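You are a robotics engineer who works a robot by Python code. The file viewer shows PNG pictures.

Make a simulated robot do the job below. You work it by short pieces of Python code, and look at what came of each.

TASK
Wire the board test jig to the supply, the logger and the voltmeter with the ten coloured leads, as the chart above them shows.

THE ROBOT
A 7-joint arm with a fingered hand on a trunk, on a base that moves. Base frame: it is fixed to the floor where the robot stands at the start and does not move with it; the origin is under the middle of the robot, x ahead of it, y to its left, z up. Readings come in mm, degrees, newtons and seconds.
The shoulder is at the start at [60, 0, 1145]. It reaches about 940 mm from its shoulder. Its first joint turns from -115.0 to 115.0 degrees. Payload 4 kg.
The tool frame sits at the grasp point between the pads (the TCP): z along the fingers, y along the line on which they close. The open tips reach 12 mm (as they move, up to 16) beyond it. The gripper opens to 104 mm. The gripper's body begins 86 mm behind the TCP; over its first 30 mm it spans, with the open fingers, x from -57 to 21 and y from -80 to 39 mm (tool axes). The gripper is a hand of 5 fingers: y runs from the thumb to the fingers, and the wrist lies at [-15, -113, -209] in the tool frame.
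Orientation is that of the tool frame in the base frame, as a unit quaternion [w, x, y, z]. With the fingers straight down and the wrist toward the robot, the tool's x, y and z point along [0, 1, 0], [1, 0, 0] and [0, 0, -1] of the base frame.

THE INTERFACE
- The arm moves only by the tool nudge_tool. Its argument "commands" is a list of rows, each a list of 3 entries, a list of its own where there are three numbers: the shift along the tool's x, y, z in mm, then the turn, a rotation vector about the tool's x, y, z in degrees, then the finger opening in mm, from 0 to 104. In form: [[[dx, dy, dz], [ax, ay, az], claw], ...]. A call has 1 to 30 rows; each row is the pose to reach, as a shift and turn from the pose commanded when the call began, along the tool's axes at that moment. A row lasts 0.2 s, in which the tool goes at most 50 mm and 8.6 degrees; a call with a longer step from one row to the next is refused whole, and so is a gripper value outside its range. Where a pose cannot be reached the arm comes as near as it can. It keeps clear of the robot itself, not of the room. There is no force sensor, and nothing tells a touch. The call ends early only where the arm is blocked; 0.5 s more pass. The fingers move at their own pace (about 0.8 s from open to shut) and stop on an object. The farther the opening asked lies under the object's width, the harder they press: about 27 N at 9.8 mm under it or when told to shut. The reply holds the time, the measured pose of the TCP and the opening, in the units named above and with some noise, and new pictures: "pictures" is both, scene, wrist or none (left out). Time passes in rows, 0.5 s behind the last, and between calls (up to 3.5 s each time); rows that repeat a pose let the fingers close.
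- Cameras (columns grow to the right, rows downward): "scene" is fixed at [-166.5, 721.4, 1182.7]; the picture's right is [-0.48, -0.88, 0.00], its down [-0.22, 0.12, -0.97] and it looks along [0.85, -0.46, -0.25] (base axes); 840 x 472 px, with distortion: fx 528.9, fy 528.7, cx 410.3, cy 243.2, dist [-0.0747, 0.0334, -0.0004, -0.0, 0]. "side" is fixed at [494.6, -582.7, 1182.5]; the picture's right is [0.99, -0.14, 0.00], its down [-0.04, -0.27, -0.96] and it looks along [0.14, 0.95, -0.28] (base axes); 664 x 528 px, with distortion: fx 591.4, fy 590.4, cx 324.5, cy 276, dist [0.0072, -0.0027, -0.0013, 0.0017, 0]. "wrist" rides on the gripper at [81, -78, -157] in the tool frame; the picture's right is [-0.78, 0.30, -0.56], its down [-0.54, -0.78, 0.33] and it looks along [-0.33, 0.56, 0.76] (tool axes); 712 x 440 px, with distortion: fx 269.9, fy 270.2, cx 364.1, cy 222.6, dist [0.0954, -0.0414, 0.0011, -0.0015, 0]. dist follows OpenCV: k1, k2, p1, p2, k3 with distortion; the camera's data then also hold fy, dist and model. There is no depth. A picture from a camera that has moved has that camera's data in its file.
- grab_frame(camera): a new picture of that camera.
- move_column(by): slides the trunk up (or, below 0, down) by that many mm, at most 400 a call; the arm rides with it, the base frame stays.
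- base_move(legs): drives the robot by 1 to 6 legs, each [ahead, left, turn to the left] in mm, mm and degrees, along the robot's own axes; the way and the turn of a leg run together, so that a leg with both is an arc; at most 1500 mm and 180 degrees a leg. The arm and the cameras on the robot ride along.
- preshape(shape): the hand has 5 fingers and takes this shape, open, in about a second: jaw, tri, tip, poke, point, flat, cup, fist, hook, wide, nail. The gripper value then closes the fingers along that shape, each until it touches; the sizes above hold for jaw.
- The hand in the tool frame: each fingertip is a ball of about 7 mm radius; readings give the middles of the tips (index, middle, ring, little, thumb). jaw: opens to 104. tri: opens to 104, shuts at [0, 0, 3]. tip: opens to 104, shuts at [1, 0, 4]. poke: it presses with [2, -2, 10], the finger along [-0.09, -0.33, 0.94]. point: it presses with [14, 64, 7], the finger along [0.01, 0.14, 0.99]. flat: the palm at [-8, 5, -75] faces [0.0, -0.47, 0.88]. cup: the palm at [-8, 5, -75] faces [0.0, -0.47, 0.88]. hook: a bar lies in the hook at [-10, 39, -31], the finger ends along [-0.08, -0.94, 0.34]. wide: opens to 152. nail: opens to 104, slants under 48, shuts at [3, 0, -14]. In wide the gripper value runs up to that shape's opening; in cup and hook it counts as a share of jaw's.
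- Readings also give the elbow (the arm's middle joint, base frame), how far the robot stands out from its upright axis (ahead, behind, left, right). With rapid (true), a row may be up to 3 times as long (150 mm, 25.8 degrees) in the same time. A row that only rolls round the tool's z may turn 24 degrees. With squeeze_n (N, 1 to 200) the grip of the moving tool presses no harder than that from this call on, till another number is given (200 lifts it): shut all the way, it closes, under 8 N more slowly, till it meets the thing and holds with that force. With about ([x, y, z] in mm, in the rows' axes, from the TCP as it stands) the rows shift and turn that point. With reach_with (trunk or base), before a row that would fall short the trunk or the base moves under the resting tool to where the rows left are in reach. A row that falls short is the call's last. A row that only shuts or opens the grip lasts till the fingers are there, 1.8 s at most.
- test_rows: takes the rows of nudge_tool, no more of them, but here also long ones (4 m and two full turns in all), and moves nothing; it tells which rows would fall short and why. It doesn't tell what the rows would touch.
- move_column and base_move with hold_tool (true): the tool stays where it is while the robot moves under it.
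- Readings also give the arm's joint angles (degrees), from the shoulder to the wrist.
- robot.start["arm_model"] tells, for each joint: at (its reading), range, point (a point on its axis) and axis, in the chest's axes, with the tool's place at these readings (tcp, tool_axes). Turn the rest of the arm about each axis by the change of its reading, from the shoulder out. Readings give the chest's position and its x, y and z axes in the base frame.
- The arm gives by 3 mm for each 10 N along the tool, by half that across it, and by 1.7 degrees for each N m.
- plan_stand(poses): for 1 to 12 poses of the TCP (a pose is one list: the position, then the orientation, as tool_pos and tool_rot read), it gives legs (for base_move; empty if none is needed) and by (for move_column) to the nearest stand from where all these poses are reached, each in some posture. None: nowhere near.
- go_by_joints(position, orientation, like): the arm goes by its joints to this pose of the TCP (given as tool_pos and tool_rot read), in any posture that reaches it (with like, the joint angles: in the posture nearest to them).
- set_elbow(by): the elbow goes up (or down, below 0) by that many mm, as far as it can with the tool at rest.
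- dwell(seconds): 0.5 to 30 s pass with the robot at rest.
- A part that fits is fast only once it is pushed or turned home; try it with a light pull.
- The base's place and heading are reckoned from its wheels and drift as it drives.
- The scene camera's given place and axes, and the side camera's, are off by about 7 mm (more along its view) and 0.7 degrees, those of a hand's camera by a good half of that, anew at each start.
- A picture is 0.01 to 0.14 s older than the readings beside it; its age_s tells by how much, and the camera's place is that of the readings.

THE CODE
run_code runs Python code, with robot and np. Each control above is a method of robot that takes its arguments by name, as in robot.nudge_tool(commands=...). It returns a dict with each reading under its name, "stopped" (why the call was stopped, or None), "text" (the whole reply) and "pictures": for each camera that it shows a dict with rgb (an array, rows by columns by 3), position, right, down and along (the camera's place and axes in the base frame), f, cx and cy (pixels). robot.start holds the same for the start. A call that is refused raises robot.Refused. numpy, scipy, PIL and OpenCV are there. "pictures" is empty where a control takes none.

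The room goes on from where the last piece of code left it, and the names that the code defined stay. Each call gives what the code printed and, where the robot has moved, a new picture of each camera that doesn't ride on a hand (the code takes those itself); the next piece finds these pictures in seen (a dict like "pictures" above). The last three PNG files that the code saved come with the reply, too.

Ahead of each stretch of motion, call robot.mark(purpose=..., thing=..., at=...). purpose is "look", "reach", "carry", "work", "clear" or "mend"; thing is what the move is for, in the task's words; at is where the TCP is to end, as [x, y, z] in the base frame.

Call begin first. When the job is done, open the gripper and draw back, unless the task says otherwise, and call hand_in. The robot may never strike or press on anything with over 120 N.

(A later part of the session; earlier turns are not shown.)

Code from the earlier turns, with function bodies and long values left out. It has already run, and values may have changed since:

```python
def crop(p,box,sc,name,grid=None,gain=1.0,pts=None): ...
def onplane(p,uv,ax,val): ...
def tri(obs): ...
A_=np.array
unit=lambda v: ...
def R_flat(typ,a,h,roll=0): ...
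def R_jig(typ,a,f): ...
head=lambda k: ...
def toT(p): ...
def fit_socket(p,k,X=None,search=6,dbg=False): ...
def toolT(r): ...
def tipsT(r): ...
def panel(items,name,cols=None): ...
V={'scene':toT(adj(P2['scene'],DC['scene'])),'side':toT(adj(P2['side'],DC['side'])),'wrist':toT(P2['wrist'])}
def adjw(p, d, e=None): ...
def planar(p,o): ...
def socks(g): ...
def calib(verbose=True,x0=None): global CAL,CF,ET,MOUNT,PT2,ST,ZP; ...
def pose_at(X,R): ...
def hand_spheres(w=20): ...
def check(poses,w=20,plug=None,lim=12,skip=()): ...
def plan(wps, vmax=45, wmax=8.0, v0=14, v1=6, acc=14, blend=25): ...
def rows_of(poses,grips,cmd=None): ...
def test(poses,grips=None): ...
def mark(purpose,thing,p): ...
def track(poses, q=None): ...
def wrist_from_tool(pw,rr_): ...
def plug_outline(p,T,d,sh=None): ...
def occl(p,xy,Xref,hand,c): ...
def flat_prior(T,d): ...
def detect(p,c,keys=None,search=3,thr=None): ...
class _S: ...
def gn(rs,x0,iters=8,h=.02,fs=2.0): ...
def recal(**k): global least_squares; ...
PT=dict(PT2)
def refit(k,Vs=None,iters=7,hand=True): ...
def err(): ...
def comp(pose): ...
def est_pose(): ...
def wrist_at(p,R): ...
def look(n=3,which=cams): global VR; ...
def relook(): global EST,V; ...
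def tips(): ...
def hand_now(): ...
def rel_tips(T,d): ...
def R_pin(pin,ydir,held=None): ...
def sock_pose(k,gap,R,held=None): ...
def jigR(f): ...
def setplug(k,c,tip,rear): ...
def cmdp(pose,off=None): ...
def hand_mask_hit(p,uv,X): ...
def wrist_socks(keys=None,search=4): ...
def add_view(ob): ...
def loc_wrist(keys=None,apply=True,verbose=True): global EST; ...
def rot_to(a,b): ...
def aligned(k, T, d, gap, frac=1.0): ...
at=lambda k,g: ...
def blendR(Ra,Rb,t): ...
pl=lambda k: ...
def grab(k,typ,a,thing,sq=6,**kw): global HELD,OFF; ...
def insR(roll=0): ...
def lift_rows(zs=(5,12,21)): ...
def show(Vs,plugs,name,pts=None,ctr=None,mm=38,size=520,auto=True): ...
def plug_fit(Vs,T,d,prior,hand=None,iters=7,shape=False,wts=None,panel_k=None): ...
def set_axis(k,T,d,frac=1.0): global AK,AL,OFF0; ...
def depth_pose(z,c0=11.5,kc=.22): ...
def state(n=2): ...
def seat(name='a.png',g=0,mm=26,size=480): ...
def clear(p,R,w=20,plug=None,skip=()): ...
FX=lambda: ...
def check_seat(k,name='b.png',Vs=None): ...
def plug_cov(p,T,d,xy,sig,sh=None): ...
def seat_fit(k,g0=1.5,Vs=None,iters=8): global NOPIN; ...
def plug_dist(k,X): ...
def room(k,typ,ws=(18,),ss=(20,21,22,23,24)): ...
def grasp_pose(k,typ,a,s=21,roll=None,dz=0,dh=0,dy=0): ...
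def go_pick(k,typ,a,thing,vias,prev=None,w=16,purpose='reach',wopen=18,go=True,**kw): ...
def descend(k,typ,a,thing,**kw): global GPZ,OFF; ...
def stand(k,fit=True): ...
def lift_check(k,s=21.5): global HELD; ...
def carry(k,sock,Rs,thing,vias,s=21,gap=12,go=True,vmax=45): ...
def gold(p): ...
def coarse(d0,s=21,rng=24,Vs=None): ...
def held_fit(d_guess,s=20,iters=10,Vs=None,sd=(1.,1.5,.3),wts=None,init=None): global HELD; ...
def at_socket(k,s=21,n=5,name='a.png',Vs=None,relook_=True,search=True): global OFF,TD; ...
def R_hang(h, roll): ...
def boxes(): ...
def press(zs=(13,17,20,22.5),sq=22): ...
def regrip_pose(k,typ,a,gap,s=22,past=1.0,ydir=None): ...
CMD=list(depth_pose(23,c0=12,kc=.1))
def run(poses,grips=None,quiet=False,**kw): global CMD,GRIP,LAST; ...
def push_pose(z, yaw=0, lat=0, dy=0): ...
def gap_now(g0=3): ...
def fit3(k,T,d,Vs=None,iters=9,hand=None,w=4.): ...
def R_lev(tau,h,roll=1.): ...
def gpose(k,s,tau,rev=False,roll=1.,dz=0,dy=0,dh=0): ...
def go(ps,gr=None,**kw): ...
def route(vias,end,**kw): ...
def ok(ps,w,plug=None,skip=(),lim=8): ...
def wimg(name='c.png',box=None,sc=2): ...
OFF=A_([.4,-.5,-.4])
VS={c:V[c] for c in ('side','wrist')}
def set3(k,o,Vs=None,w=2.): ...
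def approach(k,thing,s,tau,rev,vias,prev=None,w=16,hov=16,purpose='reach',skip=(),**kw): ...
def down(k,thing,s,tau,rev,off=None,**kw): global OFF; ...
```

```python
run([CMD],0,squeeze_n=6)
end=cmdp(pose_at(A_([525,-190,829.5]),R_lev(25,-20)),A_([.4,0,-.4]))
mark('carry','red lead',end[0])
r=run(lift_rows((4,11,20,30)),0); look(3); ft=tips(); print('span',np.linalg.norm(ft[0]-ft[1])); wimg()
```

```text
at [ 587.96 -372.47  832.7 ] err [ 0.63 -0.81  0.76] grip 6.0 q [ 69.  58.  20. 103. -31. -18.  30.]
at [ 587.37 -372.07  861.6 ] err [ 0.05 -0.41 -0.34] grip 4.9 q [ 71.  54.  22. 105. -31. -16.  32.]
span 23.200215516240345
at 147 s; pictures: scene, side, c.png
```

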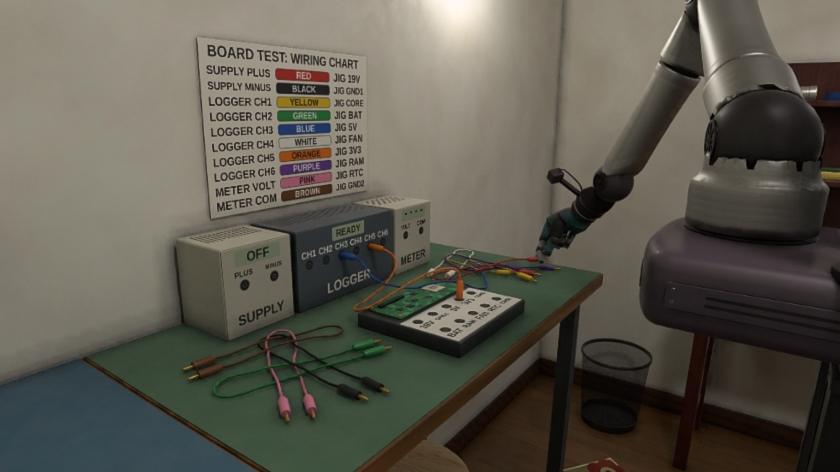

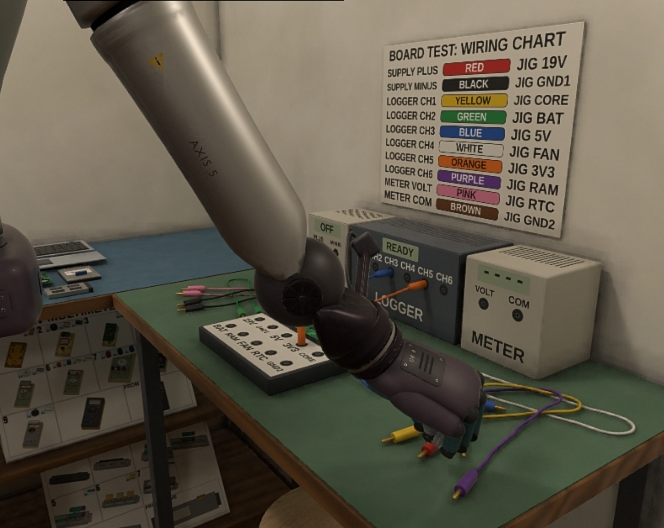

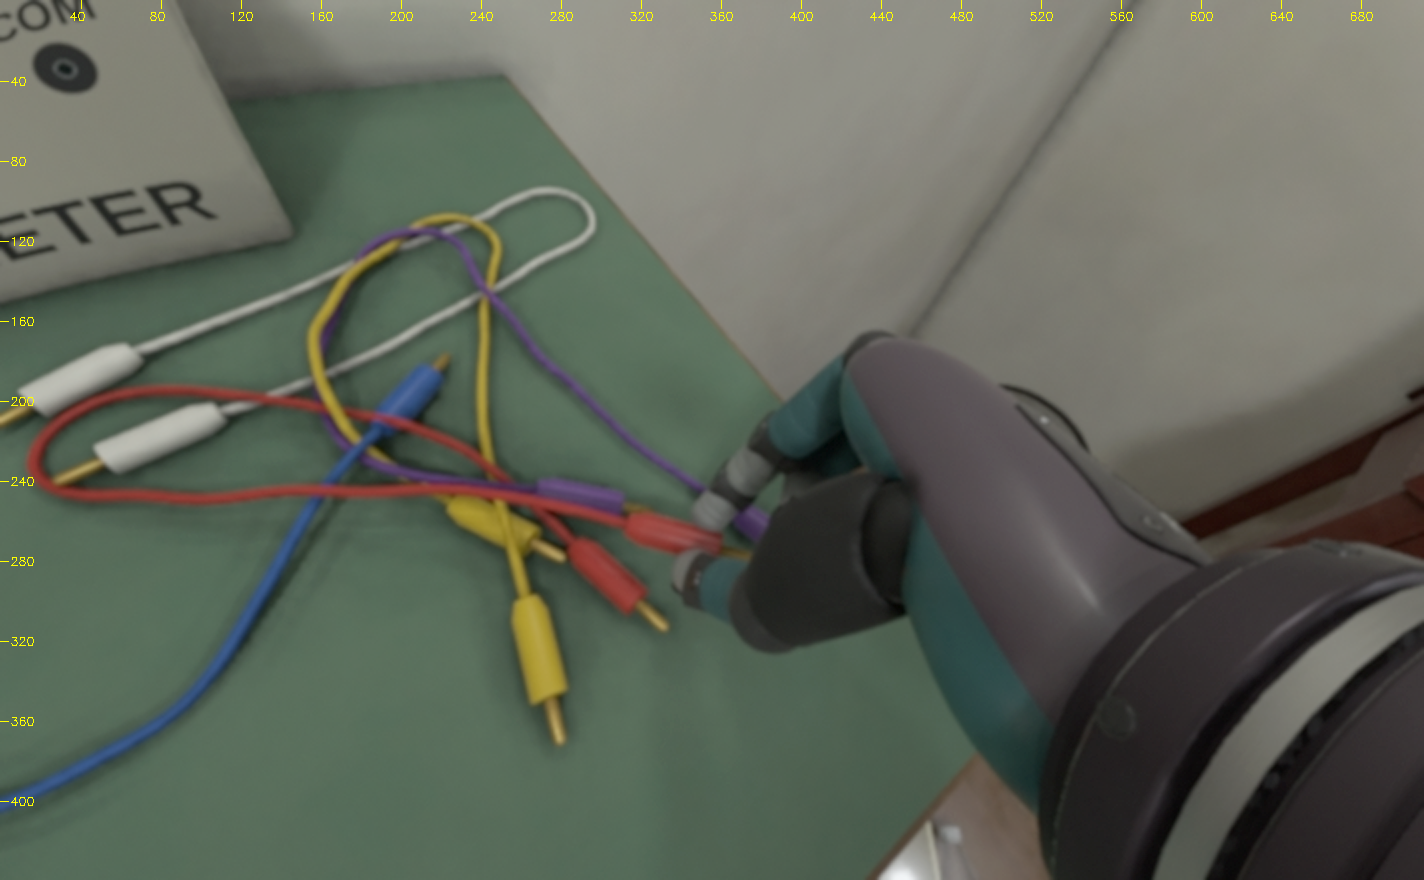

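```python
end=cmdp(pose_at(A_([528,-196,829.5]),R_lev(25,-12)),A_([.4,0,-.4]))
mark('carry','red lead',end[0])
ps=route([(CMD[0]+[-6,25,25],.15),([540,-260,892],.6),(end[0]+[0,0,32],1.)],end,vmax=36,v0=12,v1=4,acc=8,blend=16)
if ok(ps,8,skip=('red2',)):
    go(ps,0,squeeze_n=10); look(3); wimg(); print(np.linalg.norm(np.diff(tips(),axis=0)))
```

```text
11 {('table', 'thumb'): (2.3, 10), ('table', 'index'): (3.4, 10)} reach ok
at [ 527.73 -195.17  834.5 ] err [1.46 1.01 1.87] grip 4.2 q [ 15.  51.   4. 130.  61. -48.  36.]
19.527928717608535
at 150 s; pictures: scene, side, c.png
```

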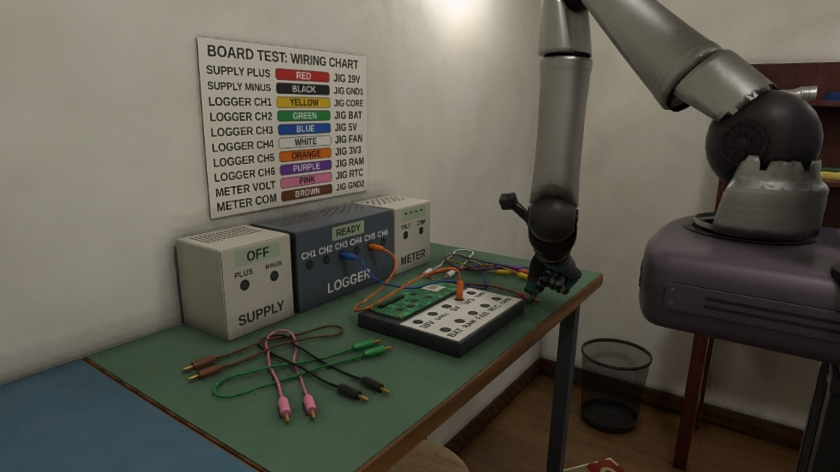

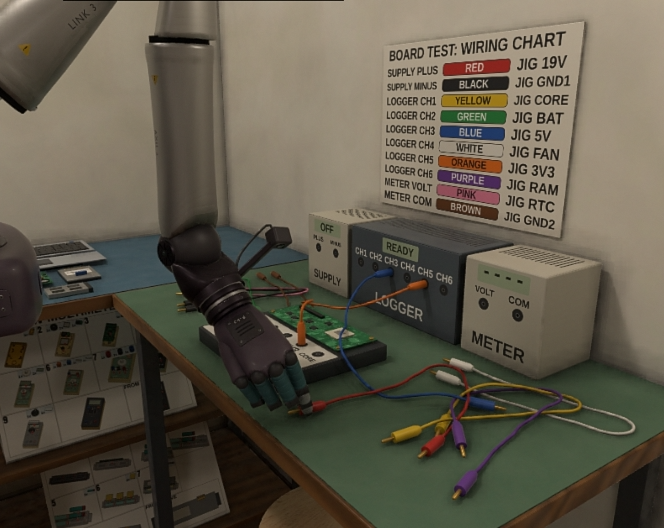

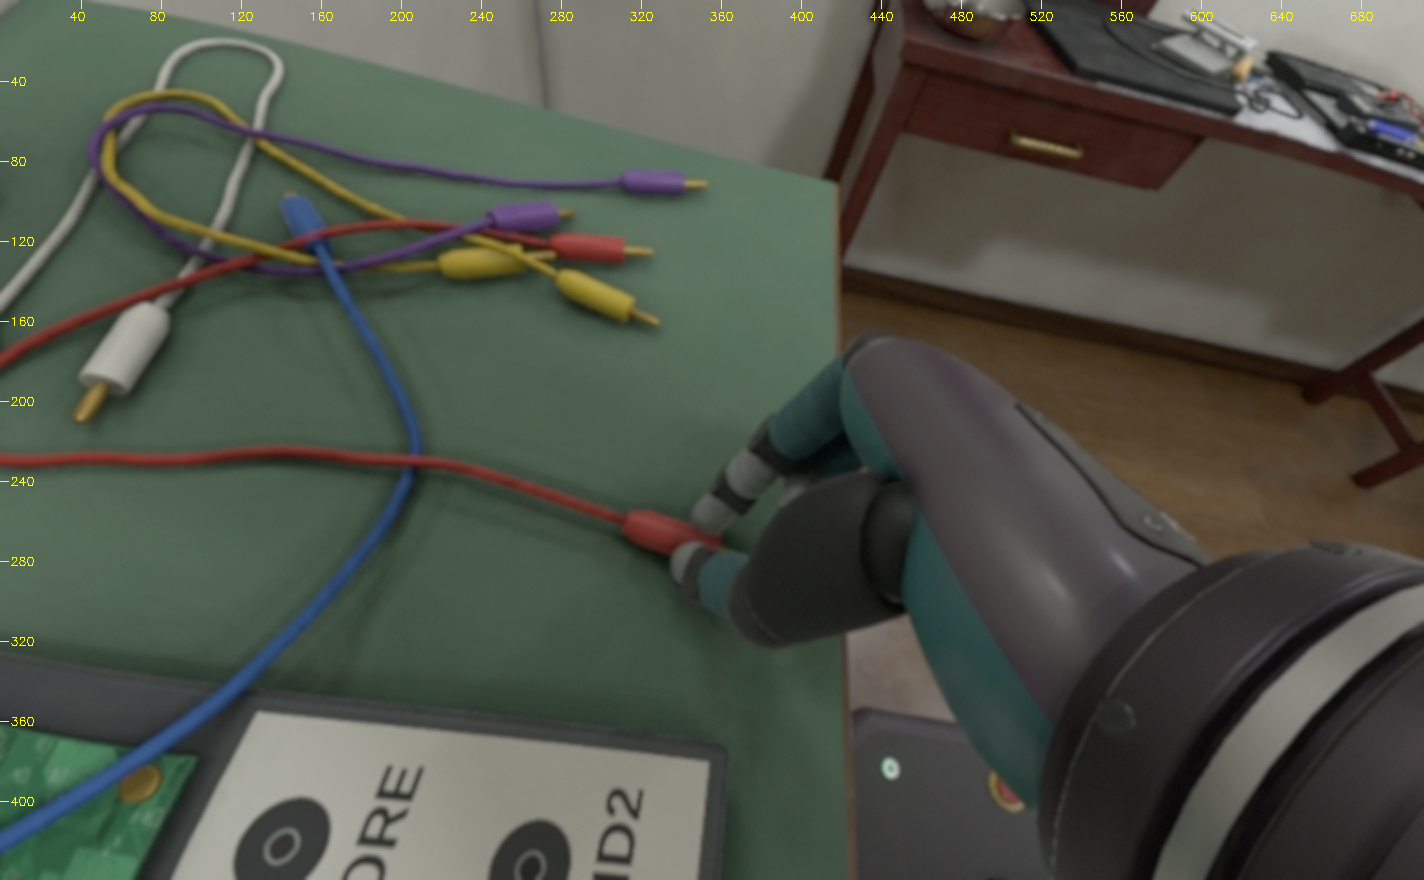

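```python
look(5); loc_wrist(); VS={c:V[c] for c in ('side','wrist')}
PT['red2']=(A_([507,-191,826.]),A_([556,-201,826.]))
PT['yellow2']=(A_([566,-297,824.]),A_([612,-311,831.]))
for k in ('red1','purple1','yellow1','yellow2','red2','blue2'): fit3(k,*pl(k),Vs=VS,hand=hand_now(),w=4,iters=14)
show(VS,[pl(k) for k in ('yellow1','yellow2','red1','purple1','purple2','blue2')],'a.png',tips(),ctr=A_([640,-335,828.]),mm=95,size=760)
for s in (4,6,8,12,16,20): print(s,check([gpose('purple1',s,25,True)],16,lim=6,skip=('purple1',)), gpose('purple1',s,25,True)[0])
```

```text
loc: none
red1 [ 574.08 -348.55  826.08] [ 622.35 -335.49  826.3 ] head -164.9 pitch -0.2 0.0
purple1 [ 627.87 -368.27  822.73] [ 647.98 -324.59  836.44] head -114.7 pitch -15.9 0.01
yellow1 [ 617.98 -329.97  826.79] [ 661.66 -305.67  825.56] head -150.9 pitch 1.4 0.02
yellow2 [ 563.13 -301.24  824.89] [ 611.77 -311.88  829.54] head 167.7 pitch -5.3 0.0
red2 [ 508.64 -190.12  827.26] [ 557.96 -198.32  826.94] head 170.6 pitch 0.4 0.0
blue2 [ 733.32 -331.73  818.26] [ 704.42 -297.02  839.72] head -50.2 pitch -25.4 0.08
4 {('red1', 'thumb'): (-3.1, 0), ('table', 'thumb'): (0.9, 0), ('table', 'index'): (2.1, 0)} [ 635.4  -353.01  831.24]
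6 {('red1', 'thumb'): (-4.2, 0), ('table', 'thumb'): (1.2, 0), ('table', 'index'): (2.4, 0)} [ 636.2  -351.26  831.52]
8 {('red1', 'thumb'): (-5.0, 0), ('table', 'thumb'): (1.7, 0), ('table', 'index'): (2.9, 0)} [ 637.   -349.51  832.06]
12 {('red1', 'thumb'): (-5.1, 0), ('table', 'thumb'): (2.8, 0), ('table', 'index'): (4.0, 0)} [ 638.61 -346.02  833.16]
16 {('red1', 'thumb'): (-3.5, 0), ('yellow1', 'thumb'): (3.4, 0), ('table', 'thumb'): (3.9, 0), ('table', 'index'): (5.1, 0)} [ 640.22 -342.53  834.26]
20 {('red1', 'thumb'): (-0.7, 0), ('yellow1', 'thumb'): (0.3, 0), ('table', 'thumb'): (5.0, 0)} [ 641.83 -339.03  835.36]
at 150 s; pictures: a.png
```

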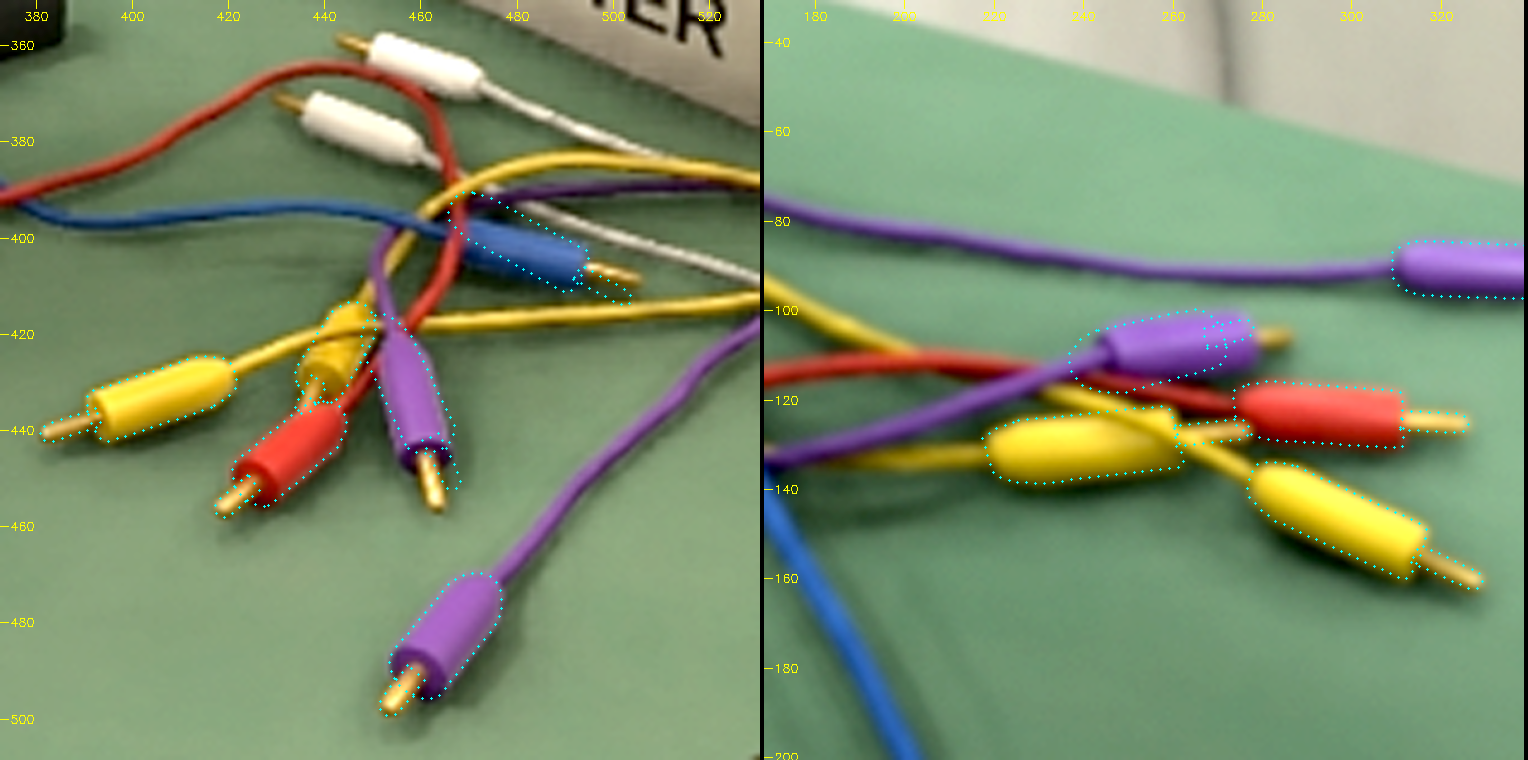

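```python
set3('purple1',dict(side=((463.4,456.7),(454.2,419.9)),wrist=((286.9,105.8),(244.2,109.6))),w=1.)
T,R_=onplane(V['side'],[(505.6,408.6)],2,823.8)[0],onplane(V['side'],[(466.5,399.7)],2,832)[0]; print(T,R_,np.linalg.norm(T-R_)); PT['blue2']=(T,T-50*unit(T-R_))
show(VS,[pl(k) for k in ('red1','purple1','blue2')],'a.png',tips(),ctr=A_([640,-335,828.]),mm=75,size=600)
for s in (3,5,7):
  for dh in (0,-12,-24):
    g=gpose('purple1',s,25,True,dh=dh); th=g[0]+g[1]@[0,-16,2.8]; print(s,dh,th,plug_dist('red1',th)-7.3)
```

```text
len 51.5 0.6
purple1 [ 619.54 -371.01  821.57] [ 647.1  -331.48  834.9 ] head -124.9 pitch -15.5 0.0
[ 736.19 -331.84  823.8 ] [ 702.27 -298.87  832.  ] 48.01026658528448
3 0 [ 616.69 -347.99  828.42] -2.7055207011851943
3 -12 [ 618.8  -345.52  828.42] -4.483011237655096
3 -24 [ 621.38 -343.56  828.42] -5.064975686498297
5 0 [ 617.8  -346.41  828.42] -3.9444227476042544
5 -12 [ 619.9  -343.94  828.42] -5.413297915153632
5 -24 [ 622.48 -341.97  828.42] -5.942082455805823
7 0 [ 618.9  -344.82  828.42] -5.093083758552823
7 -12 [ 621.01 -342.36  828.42] -6.278330997311647
7 -24 [ 623.58 -340.39  828.42] -6.564871518528427
at 150 s; pictures: a.png
```

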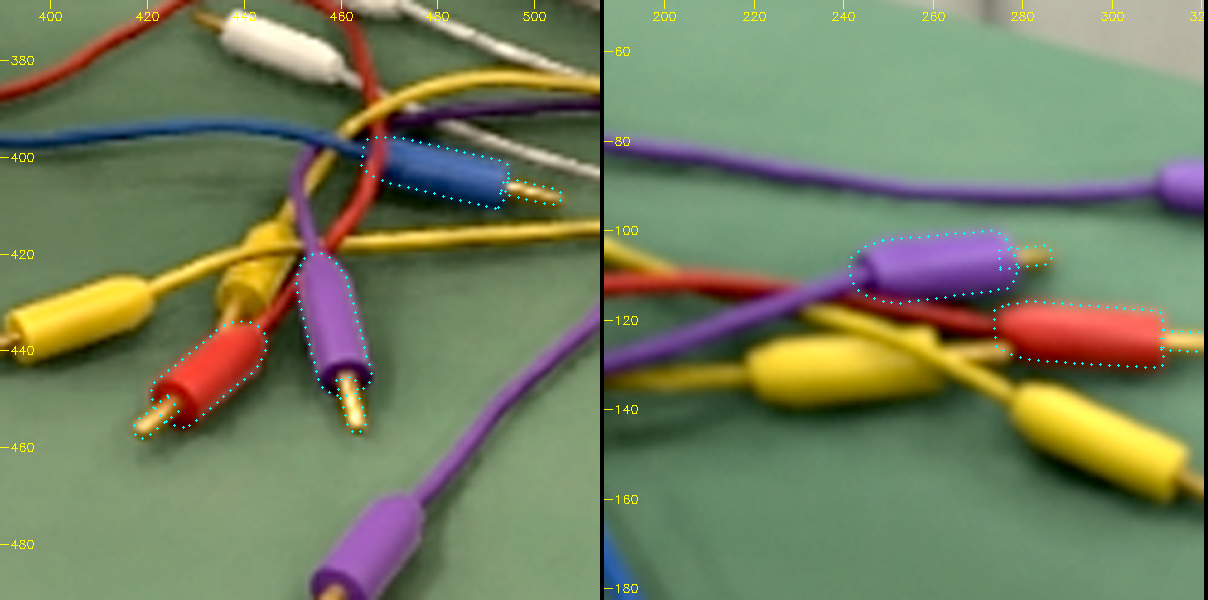

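```python
approach('purple1','purple lead',-5,20,True,lambda a,h:[(a+[0,0,28],.03),(h+[-5,15,22],.9)],prev='red lead',skip=('red2',),hov=15,dy=.7); wimg()
```

```text
12 {} reach ok
at [ 625.08 -364.08  846.1 ] err [-0.13  0.03 -0.74] grip 16.7 q [ 79.  66.  40.  94. -55.   1.  27.]
loc: none
est-cmd [ 0.13  0.19 -1.1 ]
purple1 [ 620.25 -370.84  820.96] [ 646.88 -332.14  838.1 ] head -124.5 pitch -20.0 0.03
moved [ 0.72  0.17 -0.6 ]
at 156 s; pictures: scene, side, a.png, c.png
```

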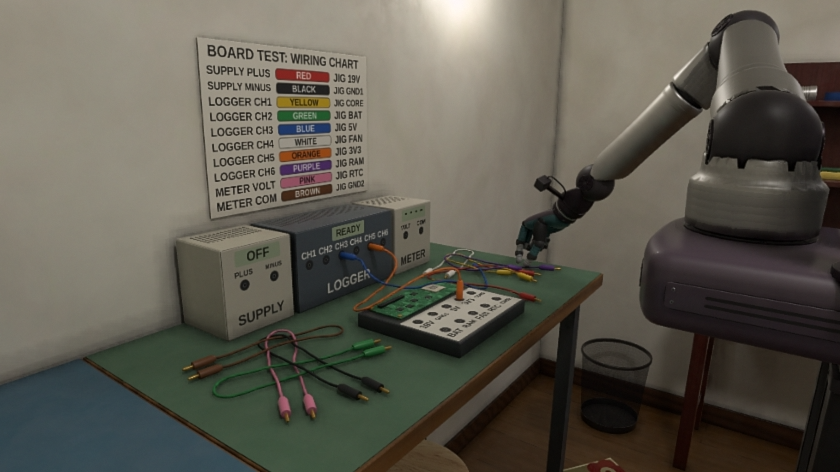

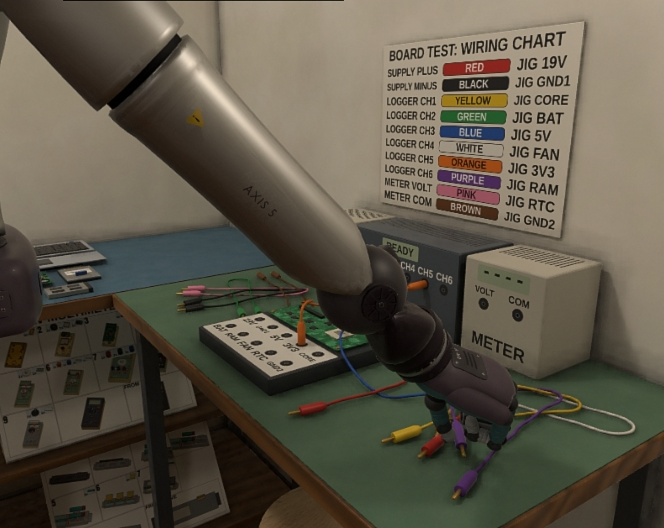

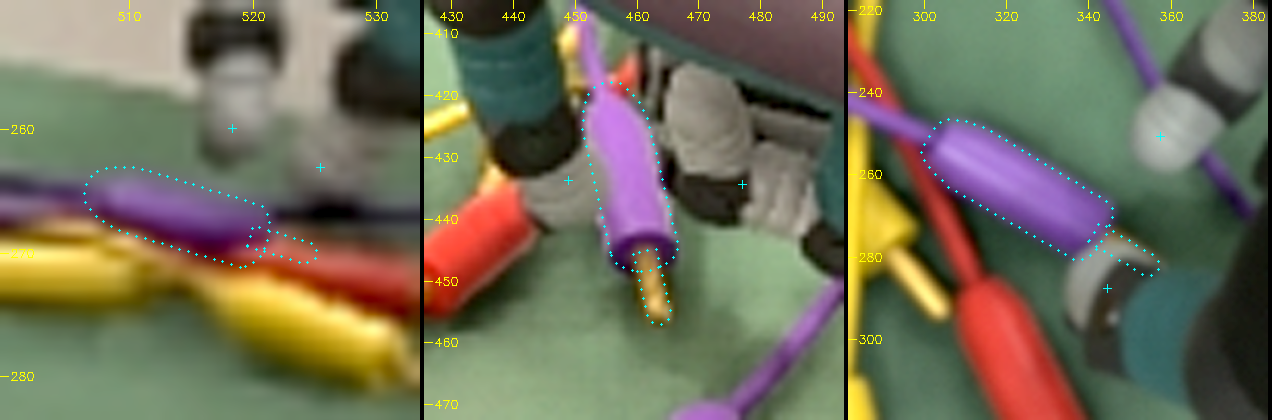

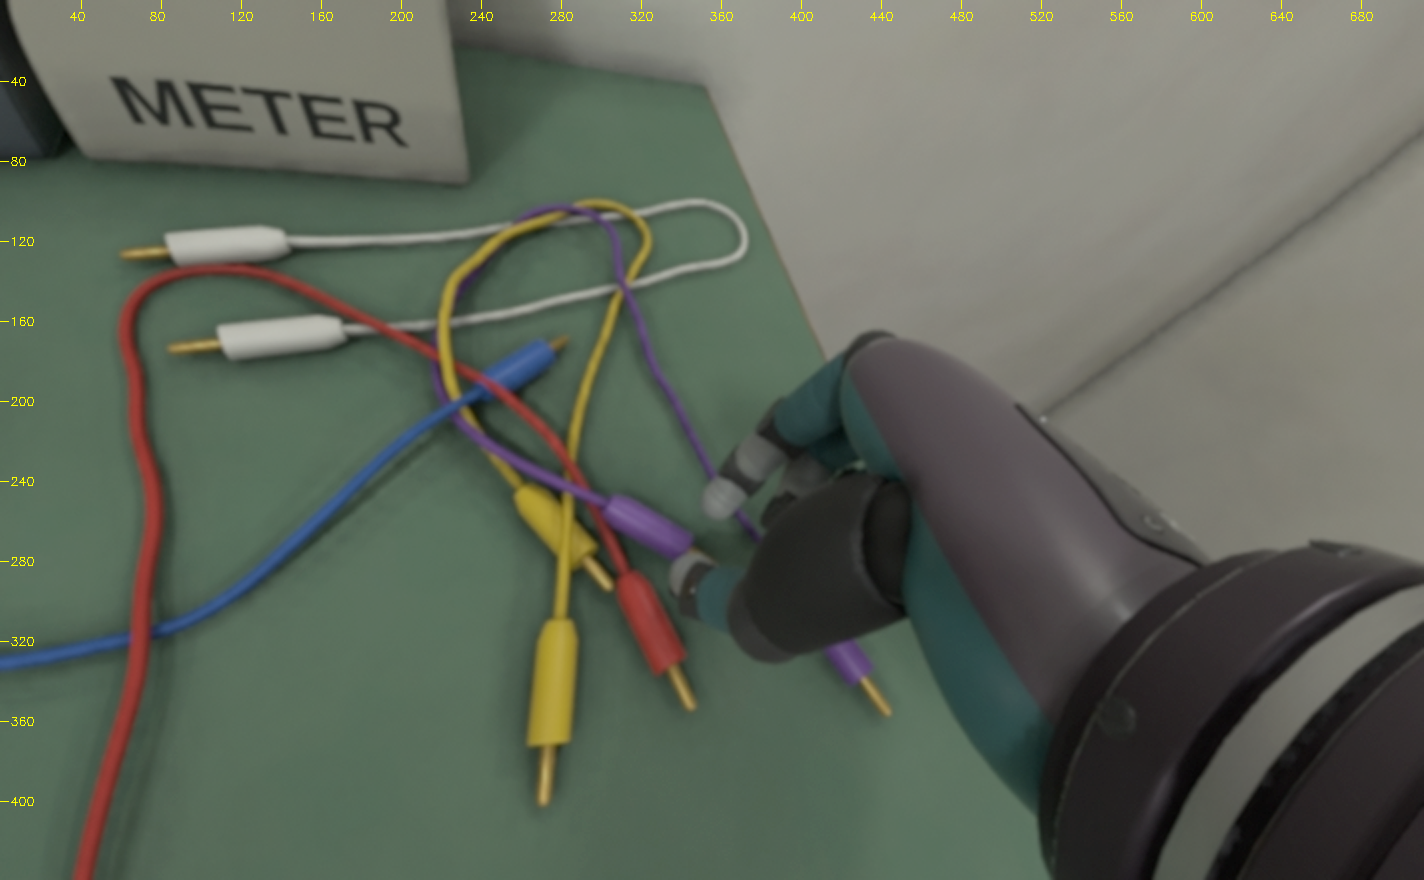

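```python
OFF=A_([.3,0,-.7])
a=cmdp(gpose('purple1',-3,20,True,dy=.7,dz=1.2)); g=cmdp(gpose('purple1',7,20,True,dy=.7,dz=0))
print(a[0],g[0]); mark('reach','purple lead',g[0])
run(plan([CMD,a,g],vmax=8,v0=7,v1=3,acc=3,blend=3),quiet=True); stand('purple1'); show(V,[pl('purple1'),pl('red1')],'a.png',tips(),mm=40,size=450)
```

```text
[ 626.71 -363.05  833.24] [ 632.04 -355.31  832.33]
loc: none
  give [-0.16 -1.15  1.  ] tips z [828.98 829.89] lateral [-16.54  13.78] s [6.68 6.55] span 30.3 [  0.1  14.8   4.2   0.2 -15.5   2.7]
at 157 s; pictures: scene, side, a.png
```

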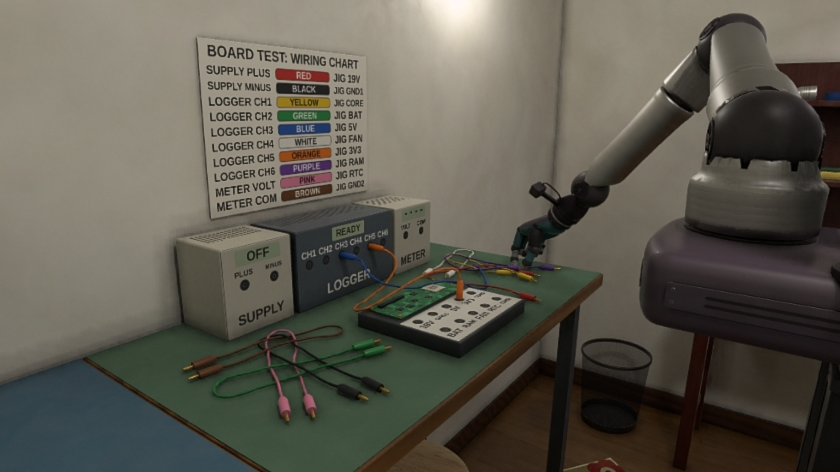

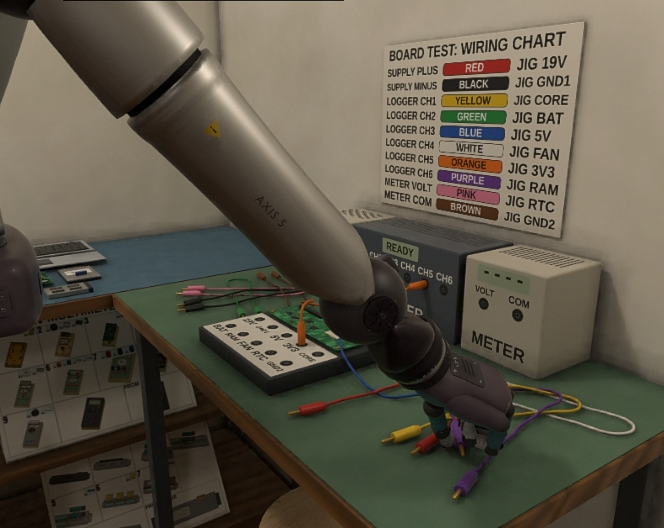

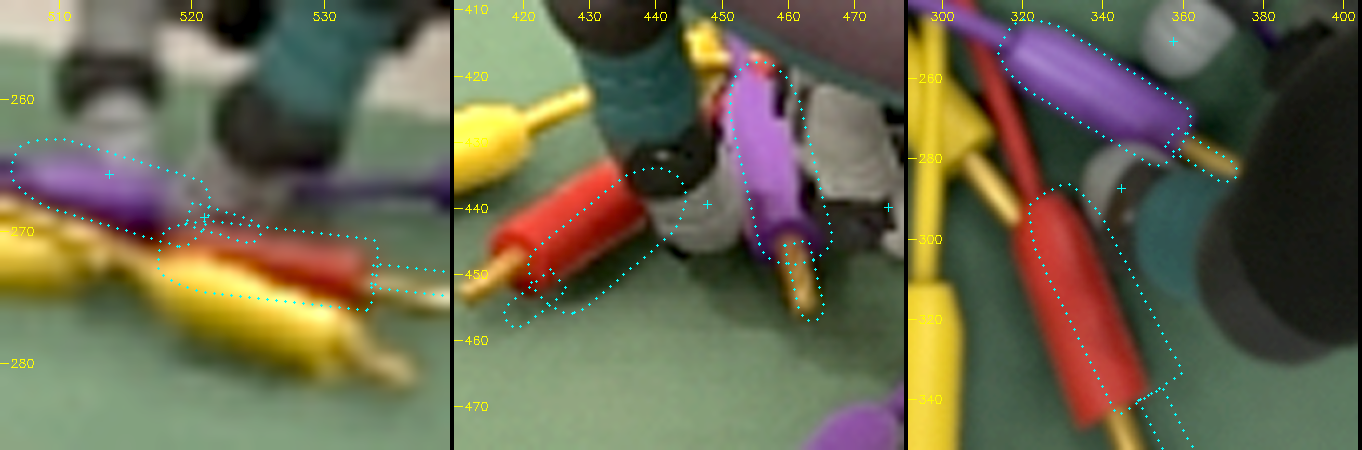

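```python
run([CMD],0,squeeze_n=6)
end=cmdp(pose_at(A_([602,-251,829.5]),R_lev(20,-18)),A_([.4,0.5,-.2]))
mark('carry','purple lead',end[0])
r=run(lift_rows((4,11,20)),0); look(2); ft=tips(); sp=np.linalg.norm(ft[0]-ft[1]); print('span',sp)
if sp>19:
    ps=route([(CMD[0]+[-10,12,8],.15),([603,-305,860],.55),(end[0]+[0,-4,20],.97)],end,vmax=22,v0=9,v1=4,acc=6,blend=10)
    if ok(ps,8,skip=('purple1',)): go(ps,0); look(4); print(np.linalg.norm(np.diff(tips(),axis=0)))
wimg()
```

```text
at [ 631.96 -354.3   832.8 ] err [-0.08  1.01  0.47] grip 5.5 q [ 76.  66.  37.  94. -54.  -1.  27.]
at [ 633.19 -352.46  851.1 ] err [ 1.15  2.85 -1.23] grip 6.3 q [ 77.  64.  39.  95. -53.   1.  27.]
span 23.01086699800771
13 {('table', 'thumb'): (2.2, 12), ('table', 'index'): (3.2, 12)} reach ok
at [ 599.52 -248.06  833.8 ] err [-0.97  3.55  1.27] grip 6.1 q [-33.  80. -61. 110.  73.  18.  54.]
23.010866998007717
at 163 s; pictures: scene, side, c.png
```

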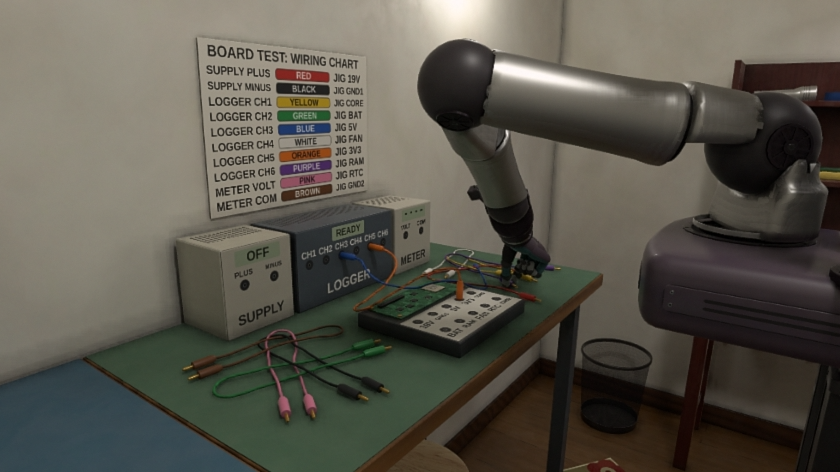

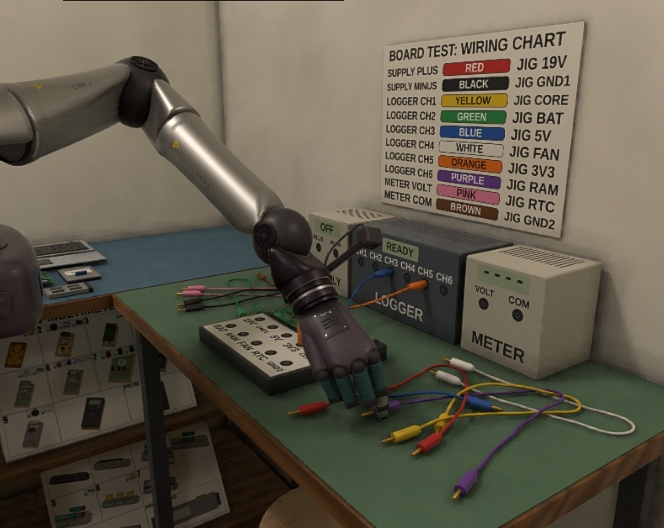

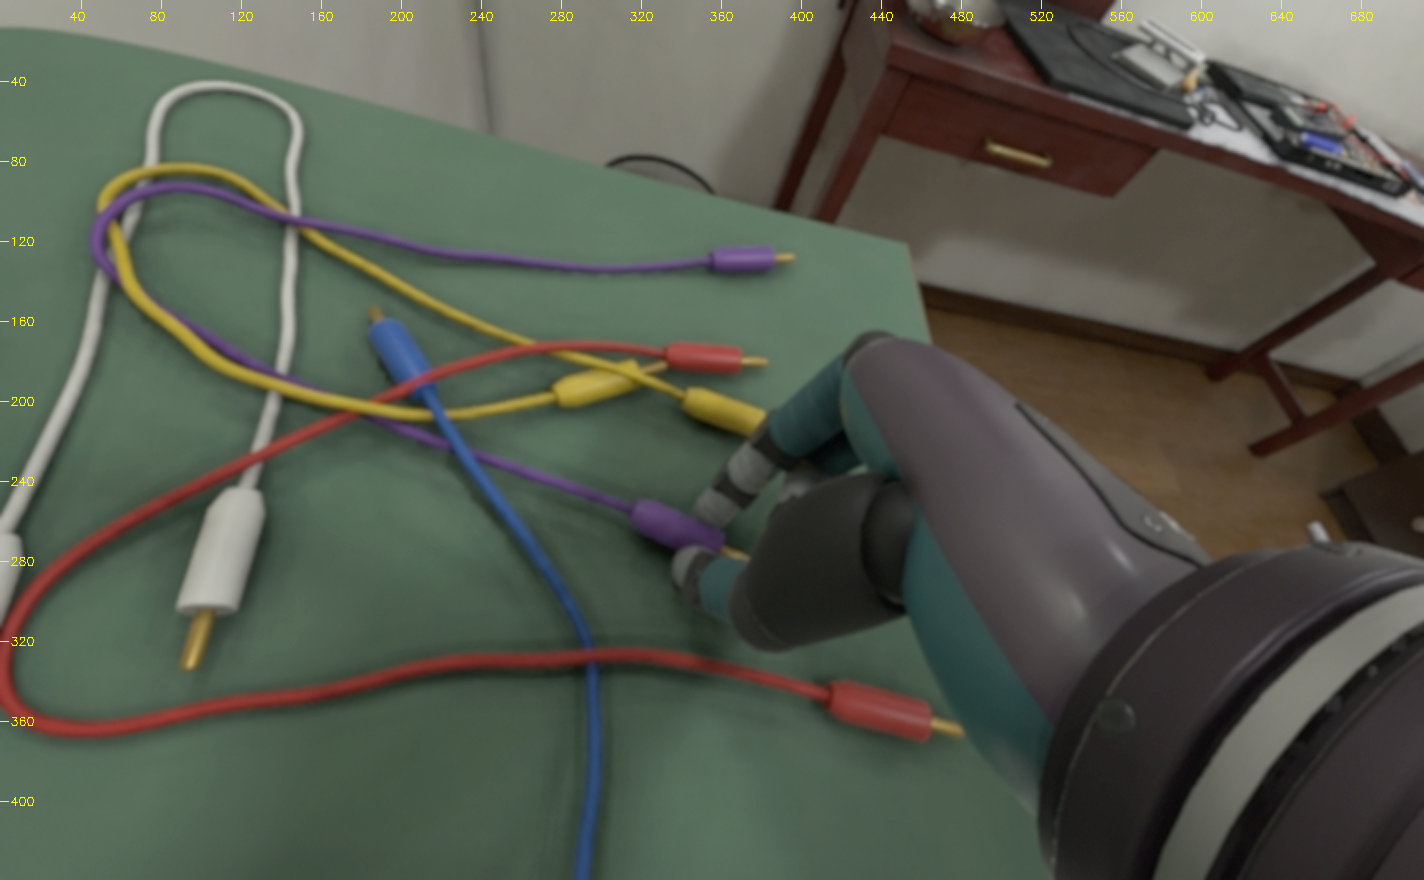

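```python
look(5); loc_wrist(); VS={c:V[c] for c in ('side','wrist')}
W_=lambda pts,z=825: onplane(V['wrist'],A_(pts)/2,2,z)[:,:2].round()
print('Y',W_([(560,398),(430,415),(350,405)],830),W_([(220,365),(130,285),(105,205),(150,168),(240,180),(320,245),(420,298),(560,352)],828))
print('P',W_([(440,445),(290,380),(180,320),(98,240),(170,186),(290,218)],827))
print('W',W_([(250,480),(290,340),(293,220),(220,85),(150,170),(90,340)],823))
print('R',W_([(665,350),(560,345),(420,378),(350,412),(250,462),(30,600),(60,730),(590,657)],830))
crop(V['side'],(280,345,600,510),5,'a.png',grid=20,gain=1.4)
```

```text
loc: none
Y [[ 659. -299.]
 [ 699. -284.]
 [ 722. -284.]] [[ 761. -294.]
 [ 796. -320.]
 [ 819. -353.]
 [ 816. -376.]
 [ 788. -380.]
 [ 754. -354.]
 [ 716. -338.]
 [ 662. -323.]]
P [[ 694. -275.]
 [ 742. -292.]
 [ 779. -310.]
 [ 814. -338.]
 [ 807. -370.]
 [ 768. -366.]]
W [[ 741. -257.]
 [ 750. -311.]
 [ 769. -370.]
 [ 821. -442.]
 [ 820. -381.]
 [ 800. -299.]]
R [[ 620. -333.]
 [ 662. -325.]
 [ 706. -299.]
 [ 721. -281.]
 [ 740. -260.]
 [ 770. -216.]
 [ 750. -188.]
 [ 635. -208.]]
at 163 s; pictures: a.png
```

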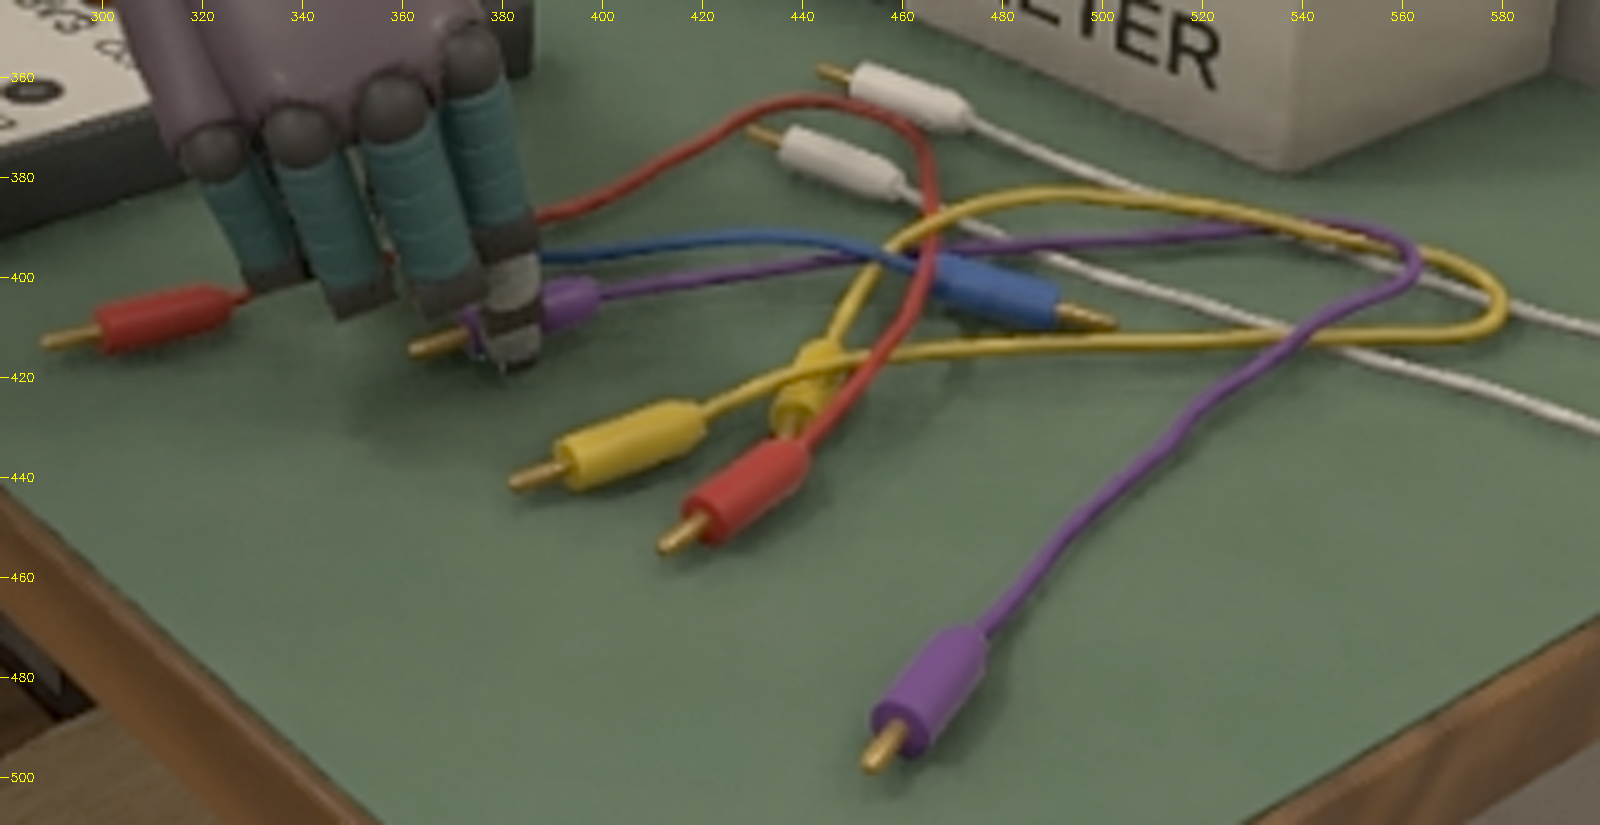

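```python
setplug('red1','side',(411.3,454.2),(441,434.5)); refit('red1',VS)
PT['purple1']=(A_([581,-242,824.]),A_([628,-258,829.])); fit3('purple1',*pl('purple1'),Vs=VS,hand=hand_now(),w=4,iters=12)
set3('blue2',dict(side=((502.5,409.3),(464,398.5)),wrist=((186.5,154),(214.5,196.5))),w=1.)
fit3('yellow1',*pl('yellow1'),Vs=VS,hand=hand_now(),w=2); fit3('yellow2',*pl('yellow2'),Vs=VS,hand=hand_now(),w=2)
show(VS,[pl(k) for k in ('red1','purple1','blue2','yellow1','yellow2')],'a.png',tips(),ctr=A_([650,-305,828.]),mm=110,size=700)
for tau in (10,-10,-25):
    gp=gpose('red1',12,tau,True); e=pose_at(A_([798,-381,836.]),R_lev(-25,120))
    ps=plan([CMD,(CMD[0]+[0,0,28],CMD[1]),(gp[0]+[0,0,20],gp[1]),gp,(gp[0]+[0,0,40],gp[1]),(A_([690,-395,880.]),blendR(gp[1],e[1],.5)),(e[0]+[0,0,30],e[1]),e])
    print(tau,len(ps),check([gp],16,lim=6,skip=('red1',)),check([e],16,lim=25),test(ps[:30])[:200]); print(track(ps)[::3].round())
```

```text
red1 [ 573.7  -340.81  826.61] len 54.8 head -169.9
red1 [ 572.24 -340.68  825.72] moved [-1.46  0.14 -0.9 ] head -170.2 step 0.0 [0.05 0.03 0.03 0.05 0.06]
purple1 [ 580.85 -242.52  824.31] [ 628.34 -256.32  831.7 ] head 163.8 pitch -8.5 0.0
 len 47.8 1.4
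blue2 [ 731.44 -331.91  823.61] [ 702.14 -292.38  832.51] head -53.5 pitch -10.2 0.01
yellow1 [ 619.97 -331.59  821.52] [ 660.52 -302.88  827.13] head -144.7 pitch -6.4 0.0
yellow2 [ 562.94 -302.45  825.3 ] [ 612.14 -310.57  829.06] head 170.6 pitch -4.3 0.0
10 22 {('yellow2', 'thumb'): (0.2, 0), ('table', 'thumb'): (1.0, 0), ('table', 'index'): (2.0, 0)} {('table', 'thumb'): (8.6, 0), ('table', 'index'): (9.2, 0)} every row is in reach
fingertips at the last pose, as now bent (base frame): [[891.0, 16.0, 834.0], [869.0, 14.0, 891.0], [877.0, 4.0, 905.0], [883.0, -2.0, 915.0], [878.0, -3.0, 836.0]]
[[-31.  76. -59. 111.  65.  16.  58.]
 [ -5.  57. -39. 110.  37.  -4.  44.]
 [ 13.  51. -27. 105.  17.  -9.  31.]
 [ 25.  51. -15.  99.  -3. -14.  20.]
 [ 40.  54.   0.  89. -30. -13.  13.]
 [ 56.  63.  27.  79. -66.  -2.   8.]
 [ 66.  81.  60.  66. -58.  22. -47.]
 [ 63.  85.  59.  59. -48.  24. -64.]]
-10 24 {('yellow2', 'thumb'): (0.0, 0), ('table', 'thumb'): (1.1, 0), ('table', 'index'): (1.8, 0)} {('table', 'thumb'): (8.6, 0), ('table', 'index'): (9.2, 0)} every row is in reach
fingertips at the last pose, as now bent (base frame): [[891.0, 16.0, 834.0], [869.0, 14.0, 891.0], [877.0, 4.0, 905.0], [883.0, -2.0, 915.0], [878.0, -3.0, 836.0]]
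[[-31.  76. -59. 111.  65.  16.  58.]
 [-24.  75. -62. 105.  60.  21.  39.]
 [-14.  76. -61.  95.  50.  26.  23.]
 [ -6.  65. -50.  95.  50.  11.  -3.]
 [ 17.  55. -22.  92.  35.  -5. -28.]
 [ 38.  56.   4.  85.  10.  -6. -41.]
 [ 55.  65.  30.  75. -40.   4. -29.]
 [ 62.  80.  54.  61. -39.  23. -66.]]
-25 25 {('yellow2', 'thumb'): (-1.2, 0), ('table', 'thumb'): (1.1, 0), ('table', 'index'): (1.7, 0)} {('table', 'thumb'): (8.6, 0), ('table', 'index'): (9.2, 0)} every row is in reach
fingertips at the last pose, as now bent (base frame): [[891.0, 16.0, 834.0], [869.0, 14.0, 891.0], [877.0, 4.0, 905.0], [883.0, -2.0, 915.0], [878.0, -3.0, 836.0]]
[[-31.  76. -59. 111.  65.  16.  58.]
 [-25.  75. -62. 103.  46.  25.  54.]
 [-17.  77. -61.  91.  30.  34.  46.]
 [-13.  75. -59.  87.  23.  31.  31.]
 [ -4.  66. -47.  88.  13.  11.  14.]
 [ 15.  58. -25.  86. -17.  -2.  10.]
 [ 39.  58.   7.  80. -38.  -2.  -8.]
 [ 64.  78.  55.  66. -56.  20. -46.]
 [ 63.  85.  59.  59. -48.  24. -64.]]
at 163 s; pictures: scene, side, a.png
```

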